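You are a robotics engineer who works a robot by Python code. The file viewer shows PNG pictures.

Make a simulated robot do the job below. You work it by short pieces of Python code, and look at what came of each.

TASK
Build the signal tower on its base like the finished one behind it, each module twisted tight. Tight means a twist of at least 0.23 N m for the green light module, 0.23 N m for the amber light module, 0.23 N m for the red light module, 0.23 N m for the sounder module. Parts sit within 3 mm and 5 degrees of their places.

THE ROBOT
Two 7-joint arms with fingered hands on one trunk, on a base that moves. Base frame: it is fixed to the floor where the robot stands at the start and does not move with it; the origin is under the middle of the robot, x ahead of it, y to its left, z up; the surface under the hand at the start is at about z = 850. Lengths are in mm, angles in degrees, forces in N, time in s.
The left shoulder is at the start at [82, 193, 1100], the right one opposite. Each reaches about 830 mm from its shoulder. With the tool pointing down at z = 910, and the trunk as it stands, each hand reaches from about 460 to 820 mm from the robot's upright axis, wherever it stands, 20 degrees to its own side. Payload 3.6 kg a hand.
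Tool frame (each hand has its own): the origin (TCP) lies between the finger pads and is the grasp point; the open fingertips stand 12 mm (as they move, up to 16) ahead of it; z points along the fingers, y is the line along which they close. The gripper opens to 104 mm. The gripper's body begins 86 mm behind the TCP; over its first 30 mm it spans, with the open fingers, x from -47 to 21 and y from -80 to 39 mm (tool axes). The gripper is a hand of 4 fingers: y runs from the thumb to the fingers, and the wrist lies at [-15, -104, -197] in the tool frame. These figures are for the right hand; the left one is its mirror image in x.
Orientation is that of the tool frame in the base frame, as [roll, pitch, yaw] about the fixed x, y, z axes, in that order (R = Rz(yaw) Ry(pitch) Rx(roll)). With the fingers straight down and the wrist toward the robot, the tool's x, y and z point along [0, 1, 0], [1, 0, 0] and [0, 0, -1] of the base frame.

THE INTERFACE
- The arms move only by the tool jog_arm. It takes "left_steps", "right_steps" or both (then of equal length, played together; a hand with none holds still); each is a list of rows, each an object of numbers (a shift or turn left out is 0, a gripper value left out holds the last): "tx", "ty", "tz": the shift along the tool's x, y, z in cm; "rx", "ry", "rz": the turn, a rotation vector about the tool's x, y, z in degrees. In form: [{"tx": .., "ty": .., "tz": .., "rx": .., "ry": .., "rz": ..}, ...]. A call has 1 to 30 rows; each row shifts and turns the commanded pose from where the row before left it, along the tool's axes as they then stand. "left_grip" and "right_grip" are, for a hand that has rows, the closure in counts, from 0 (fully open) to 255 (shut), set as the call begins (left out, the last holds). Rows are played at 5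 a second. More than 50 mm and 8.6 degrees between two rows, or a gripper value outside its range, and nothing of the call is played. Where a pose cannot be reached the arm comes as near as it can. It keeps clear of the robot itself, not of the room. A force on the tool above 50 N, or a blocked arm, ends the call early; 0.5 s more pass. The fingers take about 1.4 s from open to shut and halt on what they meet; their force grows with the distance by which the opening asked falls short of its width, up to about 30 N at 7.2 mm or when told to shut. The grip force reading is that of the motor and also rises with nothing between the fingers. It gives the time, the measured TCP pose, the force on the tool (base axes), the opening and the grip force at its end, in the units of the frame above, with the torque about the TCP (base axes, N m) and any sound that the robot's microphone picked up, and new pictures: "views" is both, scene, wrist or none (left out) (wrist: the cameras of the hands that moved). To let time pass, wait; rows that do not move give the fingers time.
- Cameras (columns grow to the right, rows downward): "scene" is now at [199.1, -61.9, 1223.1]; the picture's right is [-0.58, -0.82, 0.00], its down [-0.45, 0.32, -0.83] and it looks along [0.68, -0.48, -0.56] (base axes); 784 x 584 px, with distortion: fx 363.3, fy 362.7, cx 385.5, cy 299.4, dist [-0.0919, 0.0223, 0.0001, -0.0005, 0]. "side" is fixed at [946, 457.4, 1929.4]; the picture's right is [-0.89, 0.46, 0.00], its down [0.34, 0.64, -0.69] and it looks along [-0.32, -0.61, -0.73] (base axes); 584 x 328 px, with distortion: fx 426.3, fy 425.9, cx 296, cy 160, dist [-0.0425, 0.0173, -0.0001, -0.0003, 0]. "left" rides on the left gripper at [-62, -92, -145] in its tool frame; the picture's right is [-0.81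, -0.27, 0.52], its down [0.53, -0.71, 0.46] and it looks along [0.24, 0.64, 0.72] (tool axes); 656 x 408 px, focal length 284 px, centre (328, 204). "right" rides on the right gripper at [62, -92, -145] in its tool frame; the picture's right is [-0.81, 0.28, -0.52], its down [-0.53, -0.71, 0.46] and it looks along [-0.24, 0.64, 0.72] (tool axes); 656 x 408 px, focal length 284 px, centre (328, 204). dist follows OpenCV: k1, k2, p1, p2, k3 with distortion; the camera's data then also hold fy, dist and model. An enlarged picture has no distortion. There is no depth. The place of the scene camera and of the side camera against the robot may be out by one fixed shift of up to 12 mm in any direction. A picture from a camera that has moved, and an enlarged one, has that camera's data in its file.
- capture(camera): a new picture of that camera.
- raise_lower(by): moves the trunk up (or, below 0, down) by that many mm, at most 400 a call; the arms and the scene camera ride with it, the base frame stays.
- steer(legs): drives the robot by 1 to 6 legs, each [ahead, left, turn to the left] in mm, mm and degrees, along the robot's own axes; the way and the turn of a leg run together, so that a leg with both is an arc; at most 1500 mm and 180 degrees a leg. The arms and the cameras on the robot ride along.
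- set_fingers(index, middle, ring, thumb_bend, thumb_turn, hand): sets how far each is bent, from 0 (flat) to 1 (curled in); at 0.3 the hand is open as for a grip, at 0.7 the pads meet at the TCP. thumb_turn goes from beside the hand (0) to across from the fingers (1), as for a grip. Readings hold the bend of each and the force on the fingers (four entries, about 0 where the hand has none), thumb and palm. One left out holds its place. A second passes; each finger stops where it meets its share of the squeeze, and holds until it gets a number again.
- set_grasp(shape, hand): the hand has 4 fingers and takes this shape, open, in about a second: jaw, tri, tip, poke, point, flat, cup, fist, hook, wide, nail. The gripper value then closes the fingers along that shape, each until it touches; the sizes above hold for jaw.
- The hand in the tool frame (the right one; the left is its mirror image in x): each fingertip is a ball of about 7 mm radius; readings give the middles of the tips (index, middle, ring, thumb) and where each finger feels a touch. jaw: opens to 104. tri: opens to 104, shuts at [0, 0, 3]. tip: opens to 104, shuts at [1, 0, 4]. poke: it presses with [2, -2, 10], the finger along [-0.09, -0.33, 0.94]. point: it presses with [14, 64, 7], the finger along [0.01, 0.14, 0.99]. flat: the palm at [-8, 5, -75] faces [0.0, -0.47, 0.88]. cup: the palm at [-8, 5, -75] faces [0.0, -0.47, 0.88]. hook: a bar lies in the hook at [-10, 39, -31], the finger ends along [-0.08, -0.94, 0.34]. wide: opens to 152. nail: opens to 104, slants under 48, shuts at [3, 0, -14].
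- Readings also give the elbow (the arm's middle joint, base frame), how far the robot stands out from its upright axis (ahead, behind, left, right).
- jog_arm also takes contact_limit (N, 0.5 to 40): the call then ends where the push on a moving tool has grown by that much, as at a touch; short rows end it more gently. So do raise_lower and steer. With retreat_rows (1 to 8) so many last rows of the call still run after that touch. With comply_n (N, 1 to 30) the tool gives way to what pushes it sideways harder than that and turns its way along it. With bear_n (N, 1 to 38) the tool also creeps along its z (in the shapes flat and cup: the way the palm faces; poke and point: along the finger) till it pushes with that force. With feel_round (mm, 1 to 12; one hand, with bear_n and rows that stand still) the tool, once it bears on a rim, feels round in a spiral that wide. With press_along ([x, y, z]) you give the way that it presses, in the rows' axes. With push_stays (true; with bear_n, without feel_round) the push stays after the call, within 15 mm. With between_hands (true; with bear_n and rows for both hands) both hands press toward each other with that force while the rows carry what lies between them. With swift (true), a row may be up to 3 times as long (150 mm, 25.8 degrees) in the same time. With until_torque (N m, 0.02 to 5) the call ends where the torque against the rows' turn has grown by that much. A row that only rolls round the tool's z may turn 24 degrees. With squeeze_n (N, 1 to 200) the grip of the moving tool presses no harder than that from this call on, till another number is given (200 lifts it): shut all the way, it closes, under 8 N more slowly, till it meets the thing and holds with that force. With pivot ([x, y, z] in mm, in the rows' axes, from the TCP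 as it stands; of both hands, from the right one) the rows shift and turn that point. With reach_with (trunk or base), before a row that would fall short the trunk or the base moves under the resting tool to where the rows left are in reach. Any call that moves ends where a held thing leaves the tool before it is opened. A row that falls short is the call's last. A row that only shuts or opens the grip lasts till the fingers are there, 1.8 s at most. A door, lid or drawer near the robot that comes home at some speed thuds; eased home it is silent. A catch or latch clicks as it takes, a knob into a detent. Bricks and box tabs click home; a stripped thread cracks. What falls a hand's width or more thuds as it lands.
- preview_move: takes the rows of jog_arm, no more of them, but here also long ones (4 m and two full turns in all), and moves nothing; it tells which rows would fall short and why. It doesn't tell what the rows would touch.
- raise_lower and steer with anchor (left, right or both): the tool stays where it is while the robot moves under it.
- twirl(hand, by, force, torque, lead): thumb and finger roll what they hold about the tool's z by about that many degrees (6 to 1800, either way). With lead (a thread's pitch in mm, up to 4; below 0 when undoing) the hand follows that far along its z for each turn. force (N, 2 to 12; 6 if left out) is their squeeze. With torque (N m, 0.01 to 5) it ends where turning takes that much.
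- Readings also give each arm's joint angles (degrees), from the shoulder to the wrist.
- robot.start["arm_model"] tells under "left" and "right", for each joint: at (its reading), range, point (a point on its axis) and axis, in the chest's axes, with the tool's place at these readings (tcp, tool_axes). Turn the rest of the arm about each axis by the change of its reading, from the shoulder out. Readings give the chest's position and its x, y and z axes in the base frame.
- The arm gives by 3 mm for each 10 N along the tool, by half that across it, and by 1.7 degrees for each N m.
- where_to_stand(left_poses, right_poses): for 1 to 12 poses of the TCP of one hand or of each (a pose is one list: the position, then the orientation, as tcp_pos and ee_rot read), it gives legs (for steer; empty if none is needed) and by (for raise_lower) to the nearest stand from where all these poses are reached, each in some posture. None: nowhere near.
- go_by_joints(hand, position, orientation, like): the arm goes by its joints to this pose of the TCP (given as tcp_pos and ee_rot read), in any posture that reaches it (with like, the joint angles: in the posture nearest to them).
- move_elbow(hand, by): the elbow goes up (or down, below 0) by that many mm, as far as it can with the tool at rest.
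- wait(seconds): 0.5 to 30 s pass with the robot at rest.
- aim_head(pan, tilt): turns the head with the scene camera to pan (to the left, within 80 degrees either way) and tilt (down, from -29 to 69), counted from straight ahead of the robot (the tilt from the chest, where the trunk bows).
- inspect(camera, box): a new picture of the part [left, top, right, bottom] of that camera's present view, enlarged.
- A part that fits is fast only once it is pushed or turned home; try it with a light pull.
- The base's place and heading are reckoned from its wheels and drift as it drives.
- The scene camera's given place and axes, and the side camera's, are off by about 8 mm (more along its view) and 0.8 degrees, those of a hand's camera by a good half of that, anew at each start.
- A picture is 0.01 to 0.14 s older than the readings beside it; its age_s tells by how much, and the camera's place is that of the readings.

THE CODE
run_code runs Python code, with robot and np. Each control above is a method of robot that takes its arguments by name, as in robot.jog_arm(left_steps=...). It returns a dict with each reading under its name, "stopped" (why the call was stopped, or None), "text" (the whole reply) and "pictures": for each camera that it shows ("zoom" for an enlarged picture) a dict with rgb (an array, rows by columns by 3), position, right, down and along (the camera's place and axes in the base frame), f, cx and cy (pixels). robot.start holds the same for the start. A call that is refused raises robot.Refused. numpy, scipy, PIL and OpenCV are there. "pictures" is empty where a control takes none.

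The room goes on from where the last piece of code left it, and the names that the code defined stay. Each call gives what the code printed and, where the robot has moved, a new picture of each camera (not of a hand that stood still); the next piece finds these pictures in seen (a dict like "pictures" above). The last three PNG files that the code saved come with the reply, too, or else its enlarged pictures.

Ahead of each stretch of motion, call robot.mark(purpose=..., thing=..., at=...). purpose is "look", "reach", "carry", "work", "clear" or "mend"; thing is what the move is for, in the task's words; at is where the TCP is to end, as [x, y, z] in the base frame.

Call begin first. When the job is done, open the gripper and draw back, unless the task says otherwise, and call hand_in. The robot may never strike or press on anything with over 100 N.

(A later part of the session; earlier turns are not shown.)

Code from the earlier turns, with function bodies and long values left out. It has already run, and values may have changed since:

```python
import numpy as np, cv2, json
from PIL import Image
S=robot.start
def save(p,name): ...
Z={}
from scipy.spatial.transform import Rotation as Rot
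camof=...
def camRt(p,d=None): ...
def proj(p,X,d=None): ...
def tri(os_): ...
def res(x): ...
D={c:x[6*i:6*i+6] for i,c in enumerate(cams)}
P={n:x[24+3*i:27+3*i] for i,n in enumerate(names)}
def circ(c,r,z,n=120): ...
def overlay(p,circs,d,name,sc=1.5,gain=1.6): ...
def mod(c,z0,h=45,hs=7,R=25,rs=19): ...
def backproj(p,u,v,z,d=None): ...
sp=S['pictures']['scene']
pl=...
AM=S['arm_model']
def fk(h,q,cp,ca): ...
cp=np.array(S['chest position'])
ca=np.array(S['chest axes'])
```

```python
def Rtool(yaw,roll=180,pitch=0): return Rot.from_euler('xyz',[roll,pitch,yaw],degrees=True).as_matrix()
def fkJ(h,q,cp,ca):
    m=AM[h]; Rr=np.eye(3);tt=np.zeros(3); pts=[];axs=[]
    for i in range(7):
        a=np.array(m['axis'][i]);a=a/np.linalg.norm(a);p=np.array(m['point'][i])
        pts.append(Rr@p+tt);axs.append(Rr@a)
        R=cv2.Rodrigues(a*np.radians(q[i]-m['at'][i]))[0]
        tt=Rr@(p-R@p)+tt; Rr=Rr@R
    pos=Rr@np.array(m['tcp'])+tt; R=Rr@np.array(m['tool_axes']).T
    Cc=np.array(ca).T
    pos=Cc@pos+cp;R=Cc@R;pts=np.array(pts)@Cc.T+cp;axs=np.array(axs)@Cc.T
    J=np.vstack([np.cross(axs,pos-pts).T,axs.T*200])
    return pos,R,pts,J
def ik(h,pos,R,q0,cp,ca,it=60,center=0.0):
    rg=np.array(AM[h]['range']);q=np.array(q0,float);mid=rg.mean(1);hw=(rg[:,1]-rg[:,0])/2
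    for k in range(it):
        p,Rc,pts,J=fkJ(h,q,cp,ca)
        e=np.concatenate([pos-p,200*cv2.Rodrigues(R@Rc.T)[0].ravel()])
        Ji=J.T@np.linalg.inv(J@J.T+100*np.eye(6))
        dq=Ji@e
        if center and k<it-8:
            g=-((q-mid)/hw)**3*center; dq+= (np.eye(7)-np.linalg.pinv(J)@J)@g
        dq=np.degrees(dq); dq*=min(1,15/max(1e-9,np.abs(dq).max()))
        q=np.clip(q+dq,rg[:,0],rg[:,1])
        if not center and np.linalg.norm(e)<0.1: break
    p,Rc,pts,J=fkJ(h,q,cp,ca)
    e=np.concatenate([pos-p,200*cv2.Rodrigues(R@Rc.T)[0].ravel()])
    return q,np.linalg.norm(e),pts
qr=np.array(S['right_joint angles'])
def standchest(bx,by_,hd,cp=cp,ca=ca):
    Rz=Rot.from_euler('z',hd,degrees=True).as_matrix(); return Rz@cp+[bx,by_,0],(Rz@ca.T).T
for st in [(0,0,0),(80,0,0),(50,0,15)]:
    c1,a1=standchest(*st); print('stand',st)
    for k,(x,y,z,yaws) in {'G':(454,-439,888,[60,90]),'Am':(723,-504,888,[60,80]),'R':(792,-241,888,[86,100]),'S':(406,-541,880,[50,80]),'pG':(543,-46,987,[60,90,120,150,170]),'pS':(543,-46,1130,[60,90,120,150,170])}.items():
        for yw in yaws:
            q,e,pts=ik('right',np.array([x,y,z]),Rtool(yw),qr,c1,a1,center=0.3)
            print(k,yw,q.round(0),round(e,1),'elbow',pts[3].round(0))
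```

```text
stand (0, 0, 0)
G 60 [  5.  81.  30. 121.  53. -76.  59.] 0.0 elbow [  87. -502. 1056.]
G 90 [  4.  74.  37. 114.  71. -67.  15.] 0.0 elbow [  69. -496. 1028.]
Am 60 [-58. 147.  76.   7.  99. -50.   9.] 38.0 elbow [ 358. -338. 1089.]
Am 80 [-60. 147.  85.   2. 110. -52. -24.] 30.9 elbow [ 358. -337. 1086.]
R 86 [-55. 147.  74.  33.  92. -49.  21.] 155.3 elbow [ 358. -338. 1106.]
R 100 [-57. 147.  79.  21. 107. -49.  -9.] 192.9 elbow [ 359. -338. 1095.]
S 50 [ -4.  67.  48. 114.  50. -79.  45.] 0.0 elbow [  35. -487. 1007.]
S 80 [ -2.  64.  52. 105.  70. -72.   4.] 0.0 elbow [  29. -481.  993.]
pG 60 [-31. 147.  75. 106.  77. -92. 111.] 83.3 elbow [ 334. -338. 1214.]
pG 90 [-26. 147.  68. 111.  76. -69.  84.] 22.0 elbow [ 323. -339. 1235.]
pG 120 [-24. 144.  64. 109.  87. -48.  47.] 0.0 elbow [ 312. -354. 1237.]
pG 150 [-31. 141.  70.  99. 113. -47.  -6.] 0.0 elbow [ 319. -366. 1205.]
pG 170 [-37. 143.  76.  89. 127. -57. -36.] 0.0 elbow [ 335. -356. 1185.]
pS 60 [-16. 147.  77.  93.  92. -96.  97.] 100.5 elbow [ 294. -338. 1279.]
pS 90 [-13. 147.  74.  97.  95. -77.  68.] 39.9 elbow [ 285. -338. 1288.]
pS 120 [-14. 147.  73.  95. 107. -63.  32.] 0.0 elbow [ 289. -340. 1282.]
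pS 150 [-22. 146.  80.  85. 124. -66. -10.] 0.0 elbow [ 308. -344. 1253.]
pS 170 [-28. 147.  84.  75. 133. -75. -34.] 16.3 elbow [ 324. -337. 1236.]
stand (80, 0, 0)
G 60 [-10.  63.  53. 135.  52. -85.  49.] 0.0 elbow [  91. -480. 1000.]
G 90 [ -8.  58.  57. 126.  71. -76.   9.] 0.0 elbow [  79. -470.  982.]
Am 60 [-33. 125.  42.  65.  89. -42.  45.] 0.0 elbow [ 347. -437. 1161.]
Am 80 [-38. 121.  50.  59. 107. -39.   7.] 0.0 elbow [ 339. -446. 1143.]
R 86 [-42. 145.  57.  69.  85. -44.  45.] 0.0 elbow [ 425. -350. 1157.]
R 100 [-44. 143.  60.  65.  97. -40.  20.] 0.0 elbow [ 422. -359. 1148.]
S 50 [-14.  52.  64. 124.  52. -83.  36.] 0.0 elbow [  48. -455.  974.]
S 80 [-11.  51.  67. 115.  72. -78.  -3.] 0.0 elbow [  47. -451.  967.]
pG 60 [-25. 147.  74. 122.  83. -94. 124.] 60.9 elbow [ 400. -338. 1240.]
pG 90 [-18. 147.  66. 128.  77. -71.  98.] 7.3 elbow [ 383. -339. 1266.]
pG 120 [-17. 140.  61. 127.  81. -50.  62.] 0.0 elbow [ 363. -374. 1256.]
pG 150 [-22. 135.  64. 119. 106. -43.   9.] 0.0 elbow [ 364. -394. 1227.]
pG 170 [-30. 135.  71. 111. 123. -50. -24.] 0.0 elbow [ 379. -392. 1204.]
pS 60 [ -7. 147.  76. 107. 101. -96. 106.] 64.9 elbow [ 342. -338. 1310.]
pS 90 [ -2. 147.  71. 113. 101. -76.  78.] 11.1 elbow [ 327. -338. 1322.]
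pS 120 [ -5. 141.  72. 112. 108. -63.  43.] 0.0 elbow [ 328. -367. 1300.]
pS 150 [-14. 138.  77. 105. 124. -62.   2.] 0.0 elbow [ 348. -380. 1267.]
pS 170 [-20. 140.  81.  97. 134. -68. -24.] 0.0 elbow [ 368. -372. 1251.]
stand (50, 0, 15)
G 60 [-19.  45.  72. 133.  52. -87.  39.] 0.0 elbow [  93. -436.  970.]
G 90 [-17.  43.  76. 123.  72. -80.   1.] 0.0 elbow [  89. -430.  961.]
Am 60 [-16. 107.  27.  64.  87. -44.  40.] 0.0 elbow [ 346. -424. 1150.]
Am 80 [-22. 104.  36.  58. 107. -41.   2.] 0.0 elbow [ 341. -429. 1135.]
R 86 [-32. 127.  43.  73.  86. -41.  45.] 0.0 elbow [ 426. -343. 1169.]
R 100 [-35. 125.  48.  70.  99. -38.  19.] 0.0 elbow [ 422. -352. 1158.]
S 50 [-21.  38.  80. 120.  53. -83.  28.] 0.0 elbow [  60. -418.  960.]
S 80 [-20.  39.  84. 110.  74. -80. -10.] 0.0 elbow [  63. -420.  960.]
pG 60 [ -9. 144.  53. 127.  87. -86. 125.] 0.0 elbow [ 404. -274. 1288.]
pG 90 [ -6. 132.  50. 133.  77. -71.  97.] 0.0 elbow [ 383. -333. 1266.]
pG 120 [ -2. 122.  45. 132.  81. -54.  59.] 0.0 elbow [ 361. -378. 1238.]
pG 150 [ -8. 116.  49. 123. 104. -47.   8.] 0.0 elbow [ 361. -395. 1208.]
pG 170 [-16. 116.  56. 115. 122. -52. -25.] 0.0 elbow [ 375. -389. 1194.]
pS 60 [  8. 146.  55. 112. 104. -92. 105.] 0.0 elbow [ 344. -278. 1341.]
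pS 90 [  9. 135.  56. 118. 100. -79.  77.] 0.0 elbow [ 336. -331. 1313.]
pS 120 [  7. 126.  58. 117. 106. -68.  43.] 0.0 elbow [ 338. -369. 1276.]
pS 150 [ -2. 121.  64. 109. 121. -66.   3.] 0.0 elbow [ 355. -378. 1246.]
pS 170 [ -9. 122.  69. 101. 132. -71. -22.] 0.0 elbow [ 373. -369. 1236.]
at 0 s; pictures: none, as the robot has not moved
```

```python
qB=np.array([90,45,-60,100,70,-80,50.])
for st in [(0,0,0),(60,0,0),(0,0,20),(40,0,15)]:
    c1,a1=standchest(*st); print('stand',st)
    for k,(x,y,z,yaws) in {'G':(454,-439,888,[60,90]),'Am':(723,-504,888,[60,80]),'R':(792,-241,888,[86,100]),'S':(406,-541,880,[50,80]),'pG':(543,-46,987,[60,90,120,150,170]),'pS':(543,-46,1130,[60,90,120,150,170])}.items():
        for yw in yaws:
            q,e,pts=ik('right',np.array([x,y,z]),Rtool(yw),qB,c1,a1,center=0.3)
            print(k,yw,q.round(0),round(e,1),'elbow',pts[3].round(0))
```

```text
stand (0, 0, 0)
G 60 [ 63.  97. -38. 121.  57. -63.  68.] 0.0 elbow [  90. -503. 1131.]
G 90 [ 69. 102. -47. 114.  81. -42.  23.] 0.0 elbow [  71. -501. 1148.]
Am 60 [114.  31. -37.  16.  35. -58.  10.] 5.0 elbow [ 357. -339. 1082.]
Am 80 [113.  35. -38.  17.  52. -58. -16.] 15.6 elbow [ 348. -355. 1080.]
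R 86 [115.  10. -42.  16.  40. -57.   5.] 4.6 elbow [ 392. -229. 1083.]
R 100 [120.   8. -42.   2.  54. -53. -21.] 13.5 elbow [ 394. -216. 1108.]
S 50 [ 70. 110. -55. 114.  62. -48.  68.] 0.0 elbow [  45. -493. 1177.]
S 80 [ 81. 110. -66. 105.  92. -35.  11.] 0.0 elbow [  28. -494. 1165.]
pG 60 [ 133.   23.  -87.  104.   65. -106.  105.] 0.0 elbow [ 375. -286. 1156.]
pG 90 [124.  32. -76. 111.  60. -95.  74.] 0.0 elbow [ 361. -331. 1115.]
pG 120 [116.  37. -66. 109.  68. -82.  39.] 0.0 elbow [ 347. -357. 1082.]
pG 150 [112.  36. -59.  99.  85. -78.  -0.] 0.0 elbow [ 346. -355. 1064.]
pG 170 [111.  32. -57.  89.  96. -83. -25.] 0.0 elbow [ 356. -338. 1062.]
pS 60 [ 149.   19.  -82.   90.   77. -112.   93.] 0.0 elbow [ 353. -266. 1238.]
pS 90 [ 141.   27.  -72.   97.   75. -101.   66.] 0.0 elbow [ 354. -308. 1202.]
pS 120 [134.  31. -62.  95.  81. -92.  34.] 0.0 elbow [ 355. -329. 1168.]
pS 150 [129.  29. -56.  85.  94. -91.  -1.] 0.0 elbow [ 362. -323. 1149.]
pS 170 [129.  25. -54.  75. 103. -96. -24.] 0.0 elbow [ 370. -303. 1149.]
stand (60, 0, 0)
G 60 [ 72. 111. -53. 132.  56. -54.  74.] 0.0 elbow [  99. -491. 1181.]
G 90 [ 77. 114. -61. 124.  83. -34.  22.] 0.0 elbow [  79. -487. 1183.]
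Am 60 [ 99.  51. -45.  57.  46. -70.  28.] 0.0 elbow [ 343. -422. 1034.]
Am 80 [ 98.  51. -39.  50.  58. -66.  -1.] 0.0 elbow [ 344. -421. 1034.]
R 86 [104.  30. -53.  60.  46. -71.  26.] 0.0 elbow [ 414. -327. 1027.]
R 100 [104.  30. -49.  56.  54. -68.   6.] 0.0 elbow [ 413. -328. 1027.]
S 50 [ 78. 120. -68. 122.  60. -42.  68.] 0.0 elbow [  55. -475. 1201.]
S 80 [ 89. 120. -77. 113.  95. -32.   5.] 0.0 elbow [  36. -476. 1177.]
pG 60 [ 138.   25.  -90.  117.   73. -108.  117.] 0.0 elbow [ 426. -296. 1178.]
pG 90 [128.  34. -79. 124.  64. -98.  85.] 0.0 elbow [ 413. -344. 1131.]
pG 120 [118.  41. -68. 123.  69. -84.  49.] 0.0 elbow [ 394. -377. 1091.]
pG 150 [111.  42. -60. 114.  85. -78.  10.] 0.0 elbow [ 388. -382. 1066.]
pG 170 [110.  39. -57. 106.  97. -80. -15.] 0.0 elbow [ 396. -369. 1059.]
pS 60 [ 153.   22.  -83.  102.   86. -114.  104.] 0.0 elbow [ 397. -283. 1257.]
pS 90 [ 145.   30.  -72.  109.   81. -104.   76.] 0.0 elbow [ 400. -326. 1216.]
pS 120 [136.  35. -62. 108.  86. -94.  44.] 0.0 elbow [ 400. -351. 1176.]
pS 150 [129.  35. -55. 100.  98. -90.  10.] 0.0 elbow [ 407. -351. 1149.]
pS 170 [128.  32. -53.  92. 107. -93. -13.] 0.0 elbow [ 416. -336. 1142.]
stand (0, 0, 20)
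G 60 [ 85. 130. -78. 125.  60. -42.  71.] 0.0 elbow [ 101. -441. 1216.]
G 90 [ 95. 131. -85. 116.  94. -32.   8.] 0.0 elbow [  78. -447. 1186.]
Am 60 [ 90.  70. -35.  46.  53. -64.  21.] 0.0 elbow [ 349. -382. 1053.]
Am 80 [ 92.  67. -26.  35.  62. -63. -13.] 0.0 elbow [ 359. -373. 1055.]
R 86 [ 98.  52. -44.  58.  50. -68.  22.] 0.0 elbow [ 407. -304. 1033.]
R 100 [ 98.  51. -40.  53.  58. -66.   1.] 0.0 elbow [ 408. -303. 1033.]
S 50 [ 79. 136. -87. 114.  66. -28.  67.] 0.0 elbow [  85. -426. 1241.]
S 80 [108. 136. -93. 104. 101. -37.  -6.] 0.0 elbow [  37. -443. 1152.]
pG 60 [ 131.   51.  -83.  121.   67. -115.  110.] 0.3 elbow [ 421. -291. 1136.]
pG 90 [ 119.   61.  -68.  127.   62. -101.   78.] 0.0 elbow [ 397. -335. 1100.]
pG 120 [107.  67. -55. 125.  71. -84.  43.] 0.0 elbow [ 370. -366. 1079.]
pG 150 [101.  68. -47. 115.  89. -77.   4.] 0.0 elbow [ 365. -370. 1068.]
pG 170 [101.  64. -46. 106. 101. -81. -20.] 0.0 elbow [ 376. -357. 1062.]
pS 60 [ 159.   46.  -92.  107.   84. -115.  101.] 7.2 elbow [ 393. -278. 1239.]
pS 90 [ 141.   53.  -68.  112.   77. -112.   70.] 0.0 elbow [ 404. -306. 1177.]
pS 120 [ 132.   58.  -56.  110.   84. -100.   39.] 0.0 elbow [ 397. -328. 1146.]
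pS 150 [126.  58. -49. 101.  98. -95.   6.] 0.0 elbow [ 399. -328. 1130.]
pS 170 [125.  55. -48.  92. 107. -98. -15.] 0.0 elbow [ 408. -315. 1128.]
stand (40, 0, 15)
G 60 [ 85. 130. -77. 131.  57. -43.  72.] 0.0 elbow [ 101. -448. 1214.]
G 90 [ 93. 131. -83. 122.  92. -30.  10.] 0.0 elbow [  82. -450. 1195.]
Am 60 [ 86.  73. -39.  61.  56. -65.  30.] 0.0 elbow [ 341. -421. 1053.]
Am 80 [ 83.  72. -31.  54.  69. -62.  -1.] 0.0 elbow [ 342. -420. 1049.]
R 86 [ 97.  53. -49.  70.  51. -71.  29.] 0.0 elbow [ 418. -340. 1029.]
R 100 [ 96.  53. -45.  66.  59. -67.   9.] 0.0 elbow [ 416. -341. 1027.]
S 50 [ 81. 136. -86. 119.  63. -29.  67.] 0.0 elbow [  82. -432. 1239.]
S 80 [106. 136. -92. 109. 101. -36.  -6.] 0.0 elbow [  39. -444. 1159.]
pG 60 [ 136.   45.  -87.  125.   72. -114.  118.] 0.0 elbow [ 447. -295. 1156.]
pG 90 [ 124.   55.  -73.  131.   65. -102.   85.] 0.0 elbow [ 426. -341. 1113.]
pG 120 [112.  62. -59. 130.  71. -86.  49.] 0.0 elbow [ 399. -376. 1083.]
pG 150 [104.  63. -51. 121.  88. -77.  10.] 0.0 elbow [ 390. -383. 1067.]
pG 170 [103.  60. -49. 113. 100. -80. -15.] 0.0 elbow [ 399. -372. 1060.]
pS 60 [ 160.   40.  -91.  110.   89. -115.  106.] 3.8 elbow [ 412. -285. 1255.]
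pS 90 [ 144.   48.  -70.  116.   81. -111.   76.] 0.0 elbow [ 425. -318. 1194.]
pS 120 [134.  54. -58. 115.  87. -99.  45.] 0.0 elbow [ 420. -342. 1157.]
pS 150 [127.  54. -50. 107.  99. -94.  12.] 0.0 elbow [ 422. -344. 1135.]
pS 170 [125.  52. -49.  99. 108. -96. -10.] 0.0 elbow [ 431. -333. 1130.]
at 0 s; pictures: none, as the robot has not moved
```

```python
robot.mark(purpose='reach',thing='green light module (step up to the table)',at=[341,-396,1154])
r=robot.steer(legs=[[60,0,0]])
print(r['text'])
last=r
```

```text
t: 1.5
left_tcp_pos: [535.9, -95.0, 1126.4]
left_ee_rot: [179.9, 0.1, 90.0]
left_contact_force: [0.5, 0.2, -0.5]
left_torque: [-0.05, -0.03, -0.02]
left_finger_gap: 103.6
left_grasp_force: 0.0
left_shape: jaw
left_bend: [0.3, 0.3, 0.3, 0.3, 0.97]
left_finger forces: [0.1, 0.0, 0.0, 0.0, 0.0, 0.0]
left_fingertips: [[-5.6, 58.4, 3.4], [11.3, 59.5, 4.0], [28.3, 60.0, 0.1], [-0.4, -59.3, 1.8]]
left_joint angles: [136.9, 2.0, -63.1, 93.1, 66.4, -115.2, 80.3]
left_elbow: [442.4, 176.0, 1190.7]
right_tcp_pos: [340.2, -394.8, 1154.9]
right_ee_rot: [-180.0, 0.0, 90.0]
right_contact_force: [-0.3, -0.5, 0.4]
right_torque: [-0.01, -0.03, 0.03]
right_finger_gap: 103.8
right_grasp_force: 0.1
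right_shape: jaw
right_bend: [0.3, 0.3, 0.3, 0.3, 0.97]
right_finger forces: [0.0, 0.0, 0.0, 0.1, 0.0, 0.1]
right_fingertips: [[5.7, 57.8, 2.9], [-11.1, 58.9, 4.0], [-27.9, 59.9, 0.5], [0.1, -59.2, 1.4]]
right_joint angles: [-19.8, 82.8, 119.3, 121.2, 106.5, -115.2, 27.7]
right_elbow: [125.3, -506.2, 1103.0]
trunk travel left (down, up): [-332.0, 205.0]
robot x, y, heading: [65.4, 1.5, 0.2]
stands out: [551.0, 278.0, 260.0, 570.0]
chest position: [124.2, -0.1, 1110.8]
chest axes: [[0.8423, 0.0, -0.539], [0.0, 1.0, 0.0], [0.539, 0.0, 0.8423]]
head pan, tilt: [-35.2, 33.8]
at 2 s; pictures: scene, right, left, side
```

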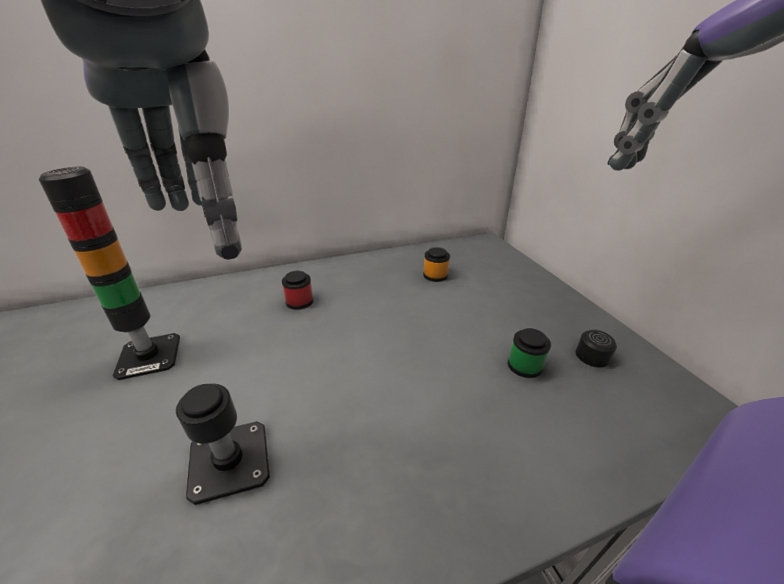

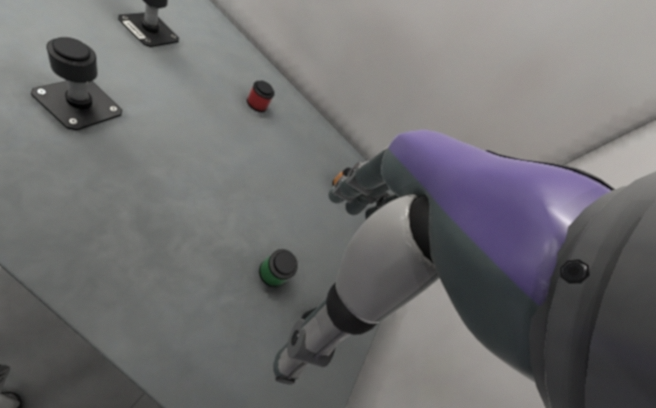

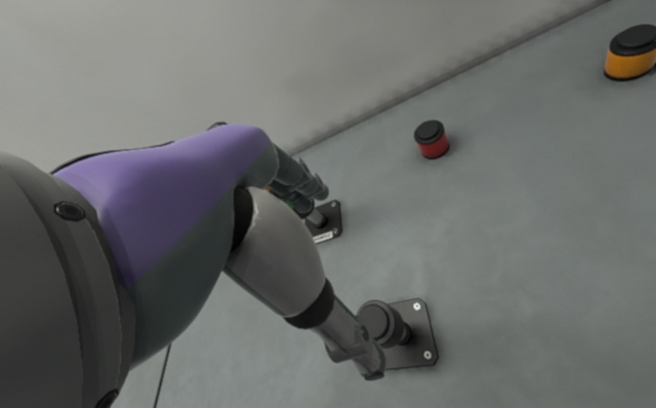

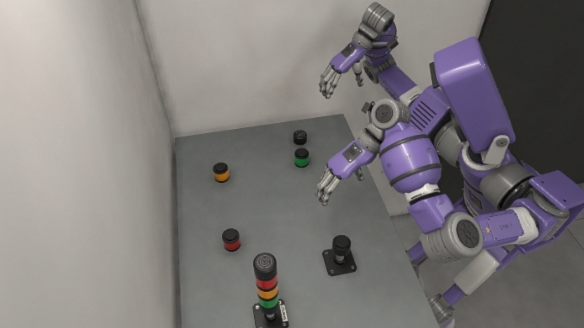

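```python
def pose(r,h):
    return np.array(r[h+'_tcp_pos'],float), Rot.from_euler('xyz',r[h+'_ee_rot'],degrees=True).as_matrix()
def rows_from(poses):
    out=[]
    for (p0,R0),(p1,R1) in zip(poses[:-1],poses[1:]):
        t=R0.T@(p1-p0)/10; w=np.degrees(Rot.from_matrix(R0.T@R1).as_rotvec())
        out.append(dict(tx=float(t[0]),ty=float(t[1]),tz=float(t[2]),rx=float(w[0]),ry=float(w[1]),rz=float(w[2])))
    return out
def bez(ctrl,s):
    c=[np.array(x,float) for x in ctrl]
    while len(c)>1: c=[(1-s)*a+s*b for a,b in zip(c[:-1],c[1:])]
    return c[0]
def path(p0,R0,ctrl,R1,n=None,step=42,rstep=7.5,rot_end=1.0):
    # smooth Bezier path, eased at both ends
    cs=[p0]+[np.array(c,float) for c in ctrl]
    ss=np.linspace(0,1,400); pts=np.array([bez(cs,s) for s in ss]); L=np.r_[0,np.cumsum(np.linalg.norm(np.diff(pts,axis=0),axis=1))]
    w=Rot.from_matrix(R0.T@R1).as_rotvec(); ang=np.degrees(np.linalg.norm(w))
    if n is None: n=max(2,int(np.ceil(max(L[-1]/step,ang/rstep/rot_end)*1.25)))
    tt=np.linspace(0,1,n+1); e=0.6*tt+0.4*(3*tt**2-2*tt**3)
    out=[]
    for u in e:
        p=np.array([np.interp(u*L[-1],L,pts[:,i]) for i in range(3)])
        out.append((p,R0@Rot.from_rotvec(w*min(1,u/rot_end)).as_matrix()))
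    return out
# drift check
zc=robot.inspect(camera='scene',box=[150,370,310,510])['pictures']['zoom']
zg=robot.inspect(camera='scene',box=[495,310,630,390])['pictures']['zoom']
overlay(zc,[circ(P['T'],25,946.5),circ(P['T'],18,953)]+[circ(P[k],3,856) for k in 'ABCD'],D['scene'],'o1.png',sc=1.2)
overlay(zg,mod(P['G'],848,48,6)+[circ(P['S'],25,848),circ(P['S'],21,881.7)],D['scene'],'o2.png',sc=1.2)
cp=np.array(last['chest position']);ca=np.array(last['chest axes'])
pL,RL=pose(last,'left');pR,RR=pose(last,'right')
for tgt,yw in [((520,250,1020),60),((520,250,1020),45),((500,280,1030),50)]:
    q,e,pts=ik('left',np.array(tgt,float),Rtool(yw),last['left_joint angles'],cp,ca,center=0.2); print(tgt,yw,q.round(0),e,pts[3].round(0))
    print(robot.preview_move(left_steps=rows_from(path(pL,RL,[tgt],Rtool(yw))))['text'])
pp=path(pR,RR,[(454,-439,1050),(454,-439,888)],Rtool(70))
print(robot.preview_move(right_steps=rows_from(pp)))
```

```text
(520, 250, 1020) 60 [103.  74. -43. 122.  90. -81.  17.] 8.526512829121202e-14 [ 245.  488. 1085.]
every row is in reach
left fingertips at the last pose, as now bent (base frame): [[567.0, 216.0, 1016.0], [576.0, 230.0, 1015.0], [586.0, 244.0, 1019.0], [469.0, 280.0, 1017.0]]
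(520, 250, 1020) 45 [101.  73. -42. 117.  99. -81.  -2.] 2.842170943040401e-14 [ 251.  485. 1080.]
every row is in reach
left fingertips at the last pose, as now bent (base frame): [[557.0, 205.0, 1016.0], [569.0, 216.0, 1015.0], [582.0, 227.0, 1019.0], [478.0, 292.0, 1017.0]]
(500, 280, 1030) 50 [ 96.  80. -35. 119. 101. -80.  -1.] 1.797546735911271e-13 [ 215.  497. 1090.]
every row is in reach
left fingertips at the last pose, as now bent (base frame): [[540.0, 238.0, 1026.0], [552.0, 251.0, 1025.0], [564.0, 263.0, 1029.0], [454.0, 318.0, 1027.0]]
{'stopped': None, 'text': 'every row is in reach\nright fingertips at the last pose, as now bent (base frame): [[511.0, -454.0, 884.0], [507.0, -470.0, 883.0], [501.0, -486.0, 887.0], [399.0, -420.0, 885.0]]', 'every row is in reach': '', 'right fingertips at the last pose, as now bent (base frame)': [[511.0, -454.0, 884.0], [507.0, -470.0, 883.0], [501.0, -486.0, 887.0], [399.0, -420.0, 885.0]], 'pictures': {}}
at 2 s; pictures: scene, side, o1.png, o2.png
```

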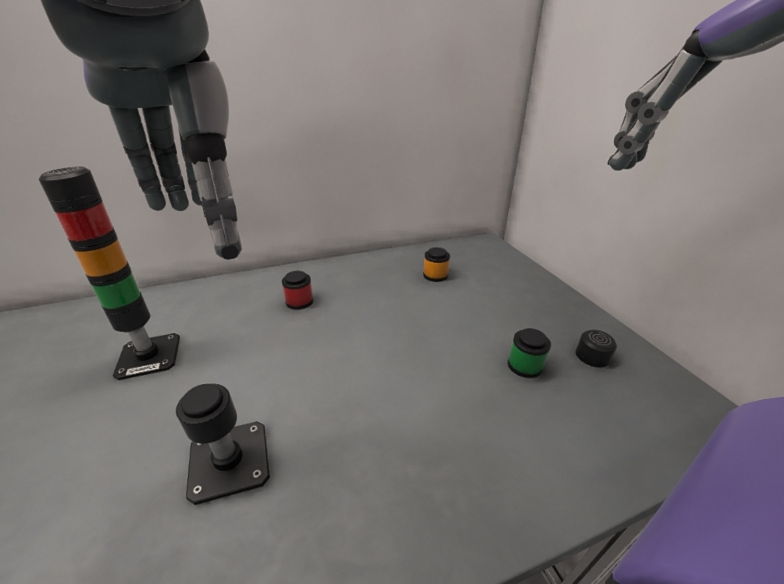

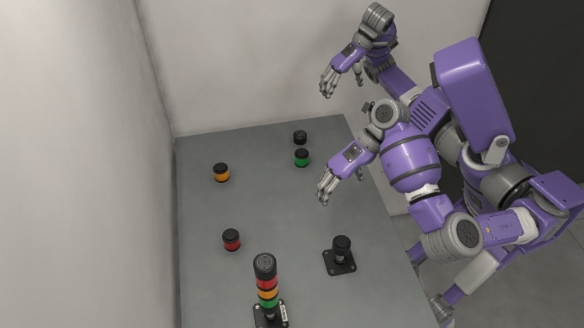

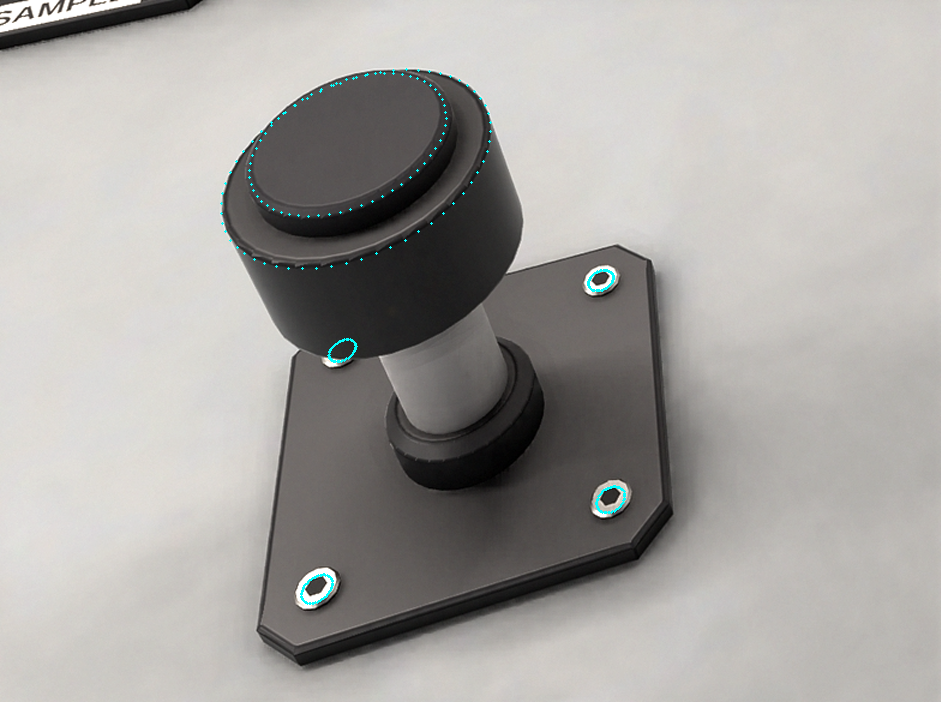

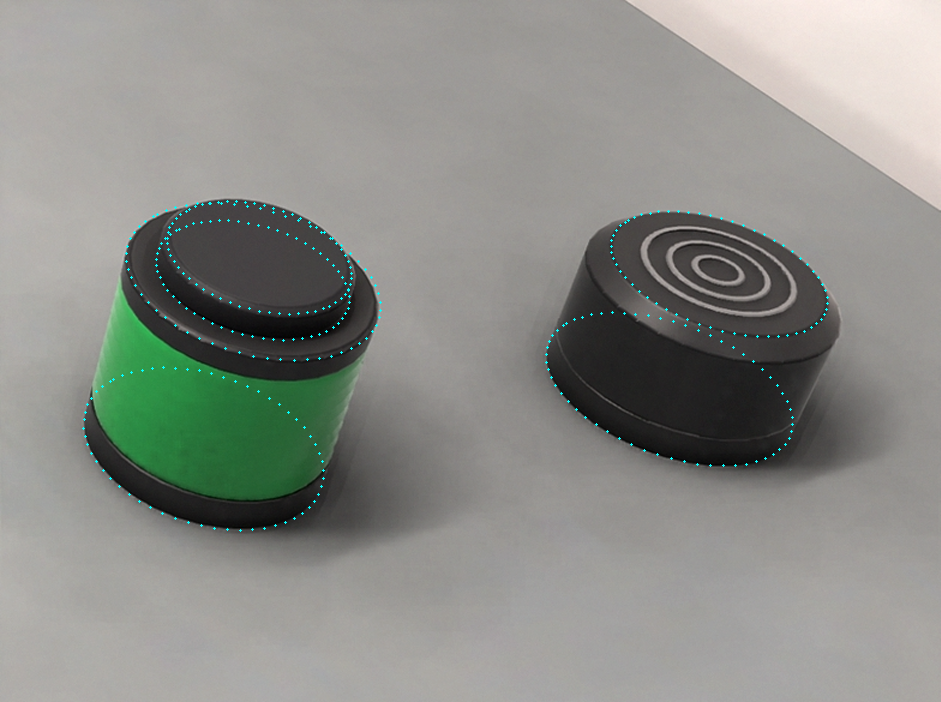

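```python
sd=seen['side']
for uv in [(0,327),(200,327),(400,327),(500,327),(583,327)]:
    print(uv,backproj(sd,*uv,1085).round(0),backproj(sd,*uv,850).round(0))
def seq(p0,R0,lst):
    ps=[(p0,R0)]+[(np.array(x[:3],float),Rtool(x[3])) for x in lst]; return rows_from(ps)
route=[(454,-439,960,70),(454,-439,888,70),(454,-439,1000,70),(543,-46,1010,150),(543,-46,987,150),(543,-46,987,110),(543,-46,987,70)]
lr=seq(pL,RL,[(520,230,1030,50)])+[dict(tx=0)]*(len(route)-1)
print(robot.preview_move(left_steps=lr,right_steps=seq(pR,RR,route))['text'])
route=[(723,-504,960,70),(723,-504,888,70),(723,-504,1000,70),(543,-46,1060,150),(543,-46,1035,150),(543,-46,1035,110),(543,-46,1035,70),(543,-46,1130,70),(792,-241,960,90),(792,-241,888,90)]
lr=seq(pL,RL,[(520,230,1030,50)])+[dict(tx=0)]*(len(route)-1)
print(robot.preview_move(left_steps=lr,right_steps=seq(pR,RR,route))['text'])
# joint-space path to family B above green
q0=np.array(last['right_joint angles'])
for seed in ([70,95,-45,125,60,-60,55],[40,80,-10,125,60,-70,50]):
    qg,e,pts=ik('right',np.array([454,-439,970.]),Rtool(75),seed,cp,ca); print(qg.round(0),e,pts[3].round(0))
    for s_ in np.linspace(0,1,6):
        p,R,pts,J=fkJ('right',q0+(qg-q0)*s_,cp,ca); print('  ',p.round(0),pts[3].round(0))
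```

```text
(0, 327) [1320. -117. 1085.] [1424. -277.  850.]
(200, 327) [ 959.   67. 1085.] [962. -41. 850.]
(400, 327) [ 604.  253. 1085.] [509. 196. 850.]
(500, 327) [ 426.  348. 1085.] [281. 318. 850.]
(583, 327) [ 277.  429. 1085.] [ 90. 421. 850.]
right hand would fall short: row 7 (row 7: joint 2 at its end (1 is at the shoulder); short by 0.0 mm and 14.0 degrees; the last pose is in reach with the trunk moved by 100.0 mm; with reach_with the robot looks for a place from which the rows are in reach)
left fingertips at the last pose, as now bent (base frame): [[560.0, 188.0, 1026.0], [572.0, 201.0, 1025.0], [584.0, 213.0, 1029.0], [475.0, 268.0, 1027.0]]
right fingertips at the last pose, as now bent (base frame): [[600.0, -61.0, 984.0], [595.0, -77.0, 983.0], [589.0, -93.0, 987.0], [488.0, -27.0, 985.0]]
right hand would fall short: row 7, 8, 9 (row 7: joint 2 at its end (1 is at the shoulder); short by 0.0 mm and 16.0 degrees; another posture of the arm reaches the last pose; with reach_with the robot looks for a place from which the rows are in reach)
left fingertips at the last pose, as now bent (base frame): [[560.0, 188.0, 1026.0], [572.0, 201.0, 1025.0], [584.0, 213.0, 1029.0], [475.0, 268.0, 1027.0]]
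right fingertips at the last pose, as now bent (base frame): [[851.0, -235.0, 885.0], [852.0, -252.0, 884.0], [852.0, -269.0, 888.0], [734.0, -242.0, 886.0]]
[ 76. 118. -44. 127.  84. -50.  41.] 2.751661900557728e-06 [  67. -477. 1208.]
   [ 340. -396. 1155.] [ 121. -505. 1103.]
   [ 415. -350. 1133.] [ 158. -505. 1123.]
   [ 465. -320. 1102.] [ 173. -500. 1155.]
   [ 490. -329. 1063.] [ 160. -493. 1188.]
   [ 488. -377. 1019.] [ 123. -486. 1209.]
   [ 454. -439.  970.] [  67. -477. 1208.]
[ 62. 127. -39. 127.  88. -37.  43.] 4.512424234280552e-06 [  77. -453. 1261.]
   [ 340. -396. 1155.] [ 121. -505. 1103.]
   [ 423. -336. 1132.] [ 164. -504. 1130.]
   [ 476. -295. 1094.] [ 183. -495. 1170.]
   [ 501. -301. 1047.] [ 174. -483. 1212.]
   [ 497. -358. 1005.] [ 137. -470. 1246.]
   [ 454. -439.  970.] [  77. -453. 1261.]
at 2 s; pictures: scene, side
```

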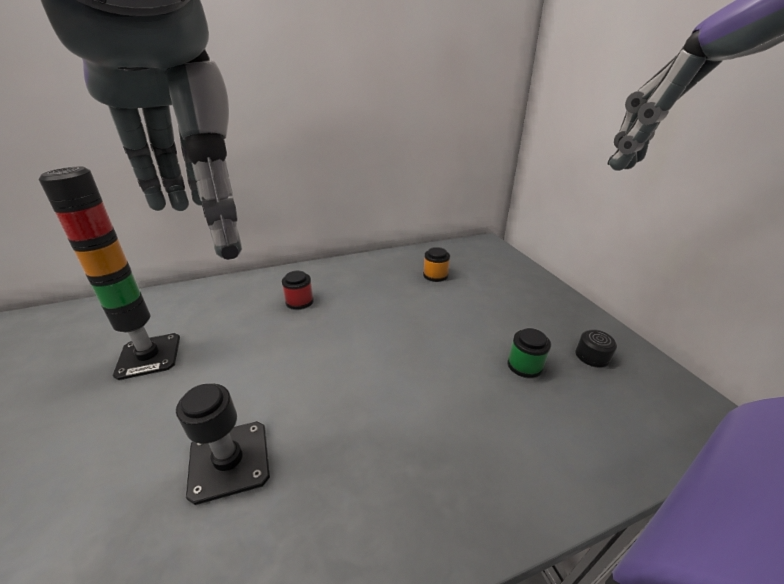

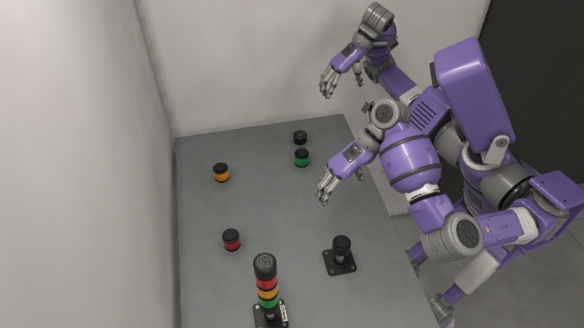

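```python
def handcam(h,p,R):
    c=S['pictures'][h]; p0,R0=pose(S,h)
    return dict(position=p+R@R0.T@(c['position']-p0),right=R@R0.T@c['right'],down=R@R0.T@c['down'],along=R@R0.T@c['along'],f=c['f'],cx=c['cx'],cy=c['cy'])
for tgt,yw,rl in [((560,220,1010),35,155),((580,220,1010),45,155),((590,200,1020),45,150),((600,210,1010),50,155)]:
    R=Rtool(yw,rl); c=handcam('left',np.array(tgt,float),R)
    print(tgt,yw,rl,c['position'].round(0),proj(c,np.array([[543,-46,z] for z in (947,995,1043,1091,1125)])).round(0).tolist())
    q,e,pts=ik('left',np.array(tgt,float),R,last['left_joint angles'],cp,ca); print('  ',q.round(0),round(e,1),pts[3].round(0),pts[5].round(0))
for seed in ([90,100,-60,125,70,-60,50],[100,105,-70,125,70,-60,50],[85,110,-55,125,70,-60,50]):
    qg,e,pts=ik('right',np.array([454,-439,965.]),Rtool(75),seed,cp,ca); print(qg.round(0),e,pts[3].round(0))
```

```text
(560, 220, 1010) 35 155 [ 427.  304. 1104.] [[464.0, 118.0], [447.0, 84.0], [429.0, 45.0], [408.0, 2.0], [391.0, -32.0]]
   [ 86.  79. -40. 113. 117. -49. -31.] 0.0 [ 218.  495. 1071.] [ 470.  374. 1145.]
(580, 220, 1010) 45 155 [ 435.  279. 1104.] [[526.0, 98.0], [511.0, 56.0], [493.0, 8.0], [472.0, -47.0], [456.0, -92.0]]
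   [ 91.  79. -46. 117. 103. -43. -14.] 0.0 [ 220.  495. 1075.] [ 465.  356. 1145.]
(590, 200, 1020) 45 150 [ 439.  265. 1101.] [[545.0, 125.0], [527.0, 83.0], [507.0, 35.0], [484.0, -19.0], [466.0, -61.0]]
   [ 92.  77. -48. 118. 101. -37. -12.] 0.0 [ 227.  492. 1071.] [ 467.  344. 1139.]
(600, 210, 1010) 50 155 [ 450.  256. 1104.] [[577.0, 91.0], [562.0, 41.0], [545.0, -17.0], [525.0, -86.0], [509.0, -144.0]]
   [ 95.  75. -49. 117.  91. -43.  -1.] 0.0 [ 239.  489. 1070.] [ 473.  336. 1145.]
[ 94. 112. -56. 127.  80. -59.  40.] 2.9749079336057967e-06 [  67. -492. 1159.]
[104. 110. -63. 127.  78. -64.  39.] 8.175261261935516e-07 [  69. -495. 1138.]
[ 88. 113. -52. 127.  81. -57.  41.] 0.0003121334599682863 [  67. -488. 1172.]
at 2 s; pictures: none, as the robot has not moved
```

```python
tgt=np.array([630,200,1025.]);R=Rtool(28,150); c=handcam('left',tgt,R)
print(c['position'].round(0),proj(c,np.array([[543,-46,z] for z in (947,995,1043,1091,1125)])).round(0).tolist())
q,e,pts=ik('left',tgt,R,last['left_joint angles'],cp,ca); print('  ',q.round(0),round(e,1),pts[3].round(0),pts[5].round(0))
rw=rows_from(path(pL,RL,[(560,90,1100),tgt],R))
pv=robot.preview_move(left_steps=rw)['text'];print(len(rw),pv)
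if pv.startswith('every'):
    robot.mark(purpose='clear',thing='left hand away from the base of the signal tower',at=tgt.tolist())
    last=robot.jog_arm(left_steps=rw); print(last['text'])
```

```text
[ 505.  306. 1106.] [[512.0, 133.0], [494.0, 96.0], [475.0, 55.0], [454.0, 10.0], [437.0, -25.0]]
   [ 93.  61. -40.  94. 117. -60. -41.] 0.0 [ 299.  455. 1035.] [ 554.  374. 1144.]
12 every row is in reach
left fingertips at the last pose, as now bent (base frame): [[649.0, 151.0, 1050.0], [664.0, 158.0, 1050.0], [679.0, 167.0, 1054.0], [606.0, 244.0, 993.0]]
t: 4.3
left_tcp_pos: [630.7, 199.2, 1023.5]
left_ee_rot: [149.9, -0.1, 28.1]
left_contact_force: [-0.2, -0.8, 0.0]
left_torque: [0.0, 0.0, 0.0]
left_finger_gap: 103.6
left_grasp_force: 0.1
left_shape: jaw
left_bend: [0.3, 0.3, 0.3, 0.3, 0.97]
left_finger forces: [0.0, 0.0, 0.0, 0.1, 0.0, 0.0]
left_fingertips: [[-5.6, 58.4, 3.4], [11.3, 59.5, 4.0], [28.3, 60.0, 0.1], [-0.4, -59.3, 1.8]]
left_joint angles: [92.3, 60.6, -39.0, 94.0, 117.1, -59.8, -40.8]
left_elbow: [300.0, 457.1, 1034.4]
right_tcp_pos: [341.3, -396.0, 1154.8]
right_ee_rot: [-180.0, 0.0, 90.0]
right_contact_force: [-0.6, -0.3, -0.2]
right_torque: [0.01, -0.01, -0.02]
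right_finger_gap: 103.8
right_grasp_force: 0.0
right_shape: jaw
right_bend: [0.3, 0.3, 0.3, 0.3, 0.97]
right_finger forces: [0.1, 0.0, 0.0, 0.0, 0.0, 0.0]
right_fingertips: [[5.7, 57.8, 2.9], [-11.1, 58.9, 4.0], [-27.9, 59.9, 0.5], [0.1, -59.2, 1.4]]
right_joint angles: [-19.6, 83.3, 119.7, 120.8, 106.6, -115.7, 27.9]
right_elbow: [125.4, -506.6, 1101.3]
left joints allow a turn about the tool's z of: [130.0, -200.0]
trunk travel left (down, up): [-332.0, 205.0]
robot x, y, heading: [65.7, 1.5, 0.2]
stands out: [629.0, 278.0, 529.0, 570.0]
chest position: [126.4, -0.4, 1107.1]
chest axes: [[0.8405, -0.0001, -0.5418], [0.0, 1.0, -0.0001], [0.5418, 0.0001, 0.8405]]
head pan, tilt: [-35.2, 33.8]
at 4 s; pictures: scene, left, side
```

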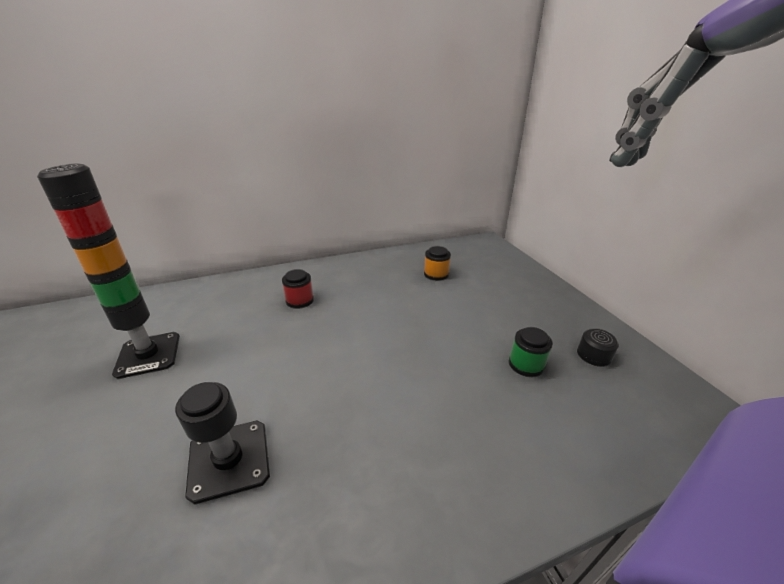

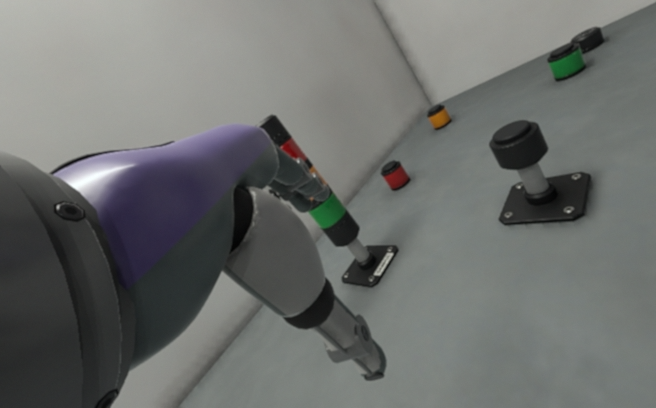

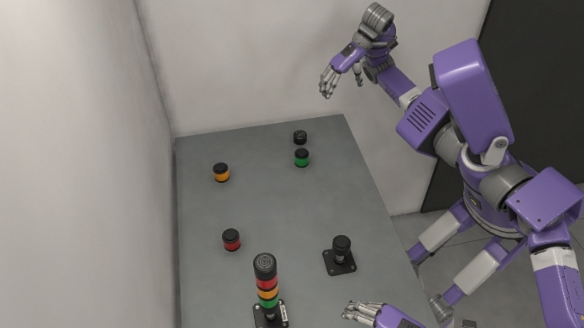

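```python
robot.mark(purpose='reach',thing='green light module',at=[454,-439,965])
r=robot.set_grasp(shape='tri',hand='right')
print(r['right_fingertips'],r['right_bend'])
last=robot.go_by_joints(hand='right',position=[454,-439,965],orientation=[180,0,75],like=[94,112,-56,127,80,-59,40])
print(last['text'])
```

```text
[[9.2, 58.4, 3.1], [-9.7, 59.0, 3.3], [-24.9, -8.2, -50.6], [0.1, -59.2, 1.4]] [0.31, 0.3, 0.92, 0.3, 0.97]
t: 10.0
left_tcp_pos: [630.2, 199.0, 1023.4]
left_ee_rot: [150.1, -0.1, 28.1]
left_contact_force: [0.6, 1.4, 0.6]
left_torque: [0.02, 0.01, 0.0]
left_finger_gap: 103.6
left_grasp_force: 0.1
left_shape: jaw
left_bend: [0.3, 0.3, 0.3, 0.3, 0.97]
left_finger forces: [0.1, 0.1, 0.1, 0.1, 0.1, 0.0]
left_fingertips: [[-5.6, 58.4, 3.4], [11.3, 59.5, 4.0], [28.3, 60.0, 0.1], [-0.4, -59.3, 1.8]]
left_joint angles: [92.2, 61.0, -40.1, 94.1, 117.4, -59.0, -41.2]
left_elbow: [297.2, 457.2, 1037.4]
right_tcp_pos: [454.7, -439.3, 964.0]
right_ee_rot: [179.8, -0.1, 75.0]
right_contact_force: [-0.1, -0.3, 0.2]
right_torque: [-0.05, 0.01, -0.02]
right_finger_gap: 101.8
right_grasp_force: 0.1
right_shape: tri
right_bend: [0.31, 0.3, 0.95, 0.3, 0.97]
right_finger forces: [0.1, 0.0, 0.1, 0.0, 0.1, 0.1]
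right_fingertips: [[9.2, 58.4, 3.1], [-9.7, 59.0, 3.3], [-25.0, -7.1, -54.5], [-0.3, -59.5, 1.6]]
right_joint angles: [89.6, 113.2, -53.6, 127.5, 80.2, -56.6, 40.4]
right_elbow: [65.7, -485.3, 1170.0]
trunk travel left (down, up): [-332.0, 205.0]
robot x, y, heading: [65.6, 1.5, 0.2]
stands out: [628.0, 278.0, 530.0, 558.0]
chest position: [126.3, -0.4, 1112.4]
chest axes: [[0.8427, 0.0, -0.5384], [0.0, 1.0, 0.0], [0.5384, 0.0, 0.8427]]
head pan, tilt: [-35.2, 33.8]
at 10 s; pictures: scene, right, side
```

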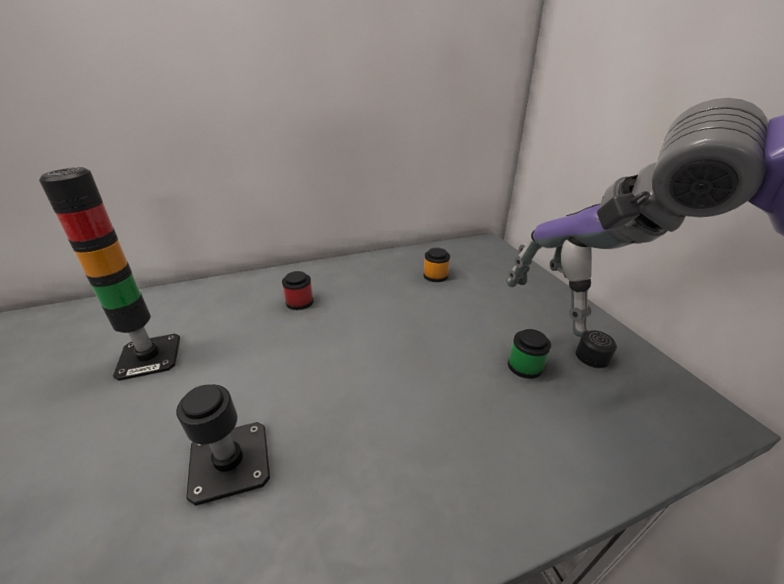

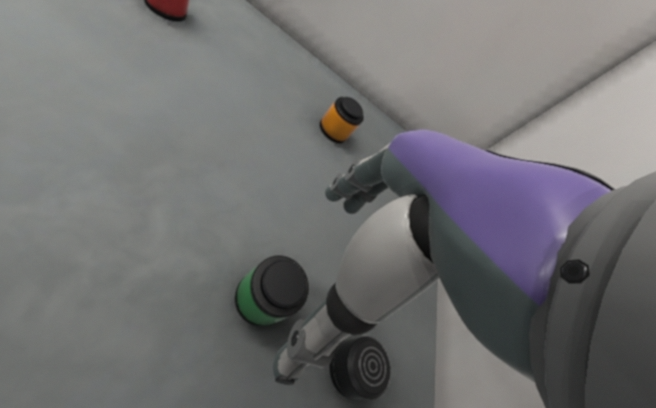

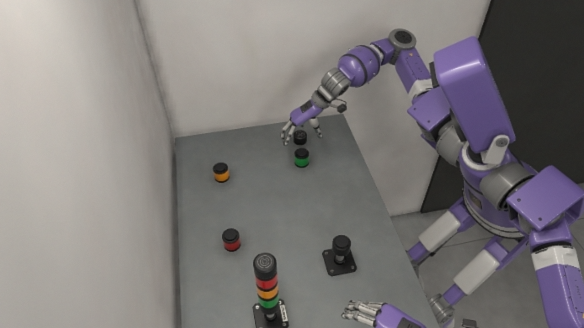

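```python
Z['rg2']=robot.inspect(camera='right',box=[210,240,430,408])['pictures']['zoom'];camof['rg2']='right'
Z['ra2']=robot.inspect(camera='right',box=[290,85,400,155])['pictures']['zoom'];camof['ra2']='right'
Z['lb2']=robot.inspect(camera='left',box=[460,110,630,235])['pictures']['zoom'];camof['lb2']='left'
overlay(Z['rg2'],mod(P['G'],848,48,6)+[circ(P['S'],21,881.7)],D['right'],'o1.png')
overlay(Z['ra2'],mod(P['Am'],848,48,6),D['right'],'o2.png')
overlay(Z['lb2'],[circ(P['T'],25,946.5),circ(P['T'],18,953)]+[circ(P[k],3,856) for k in 'ABCD'],D['left'],'o3.png')
```

```text
at 10 s; pictures: o1.png, o2.png, o3.png
```

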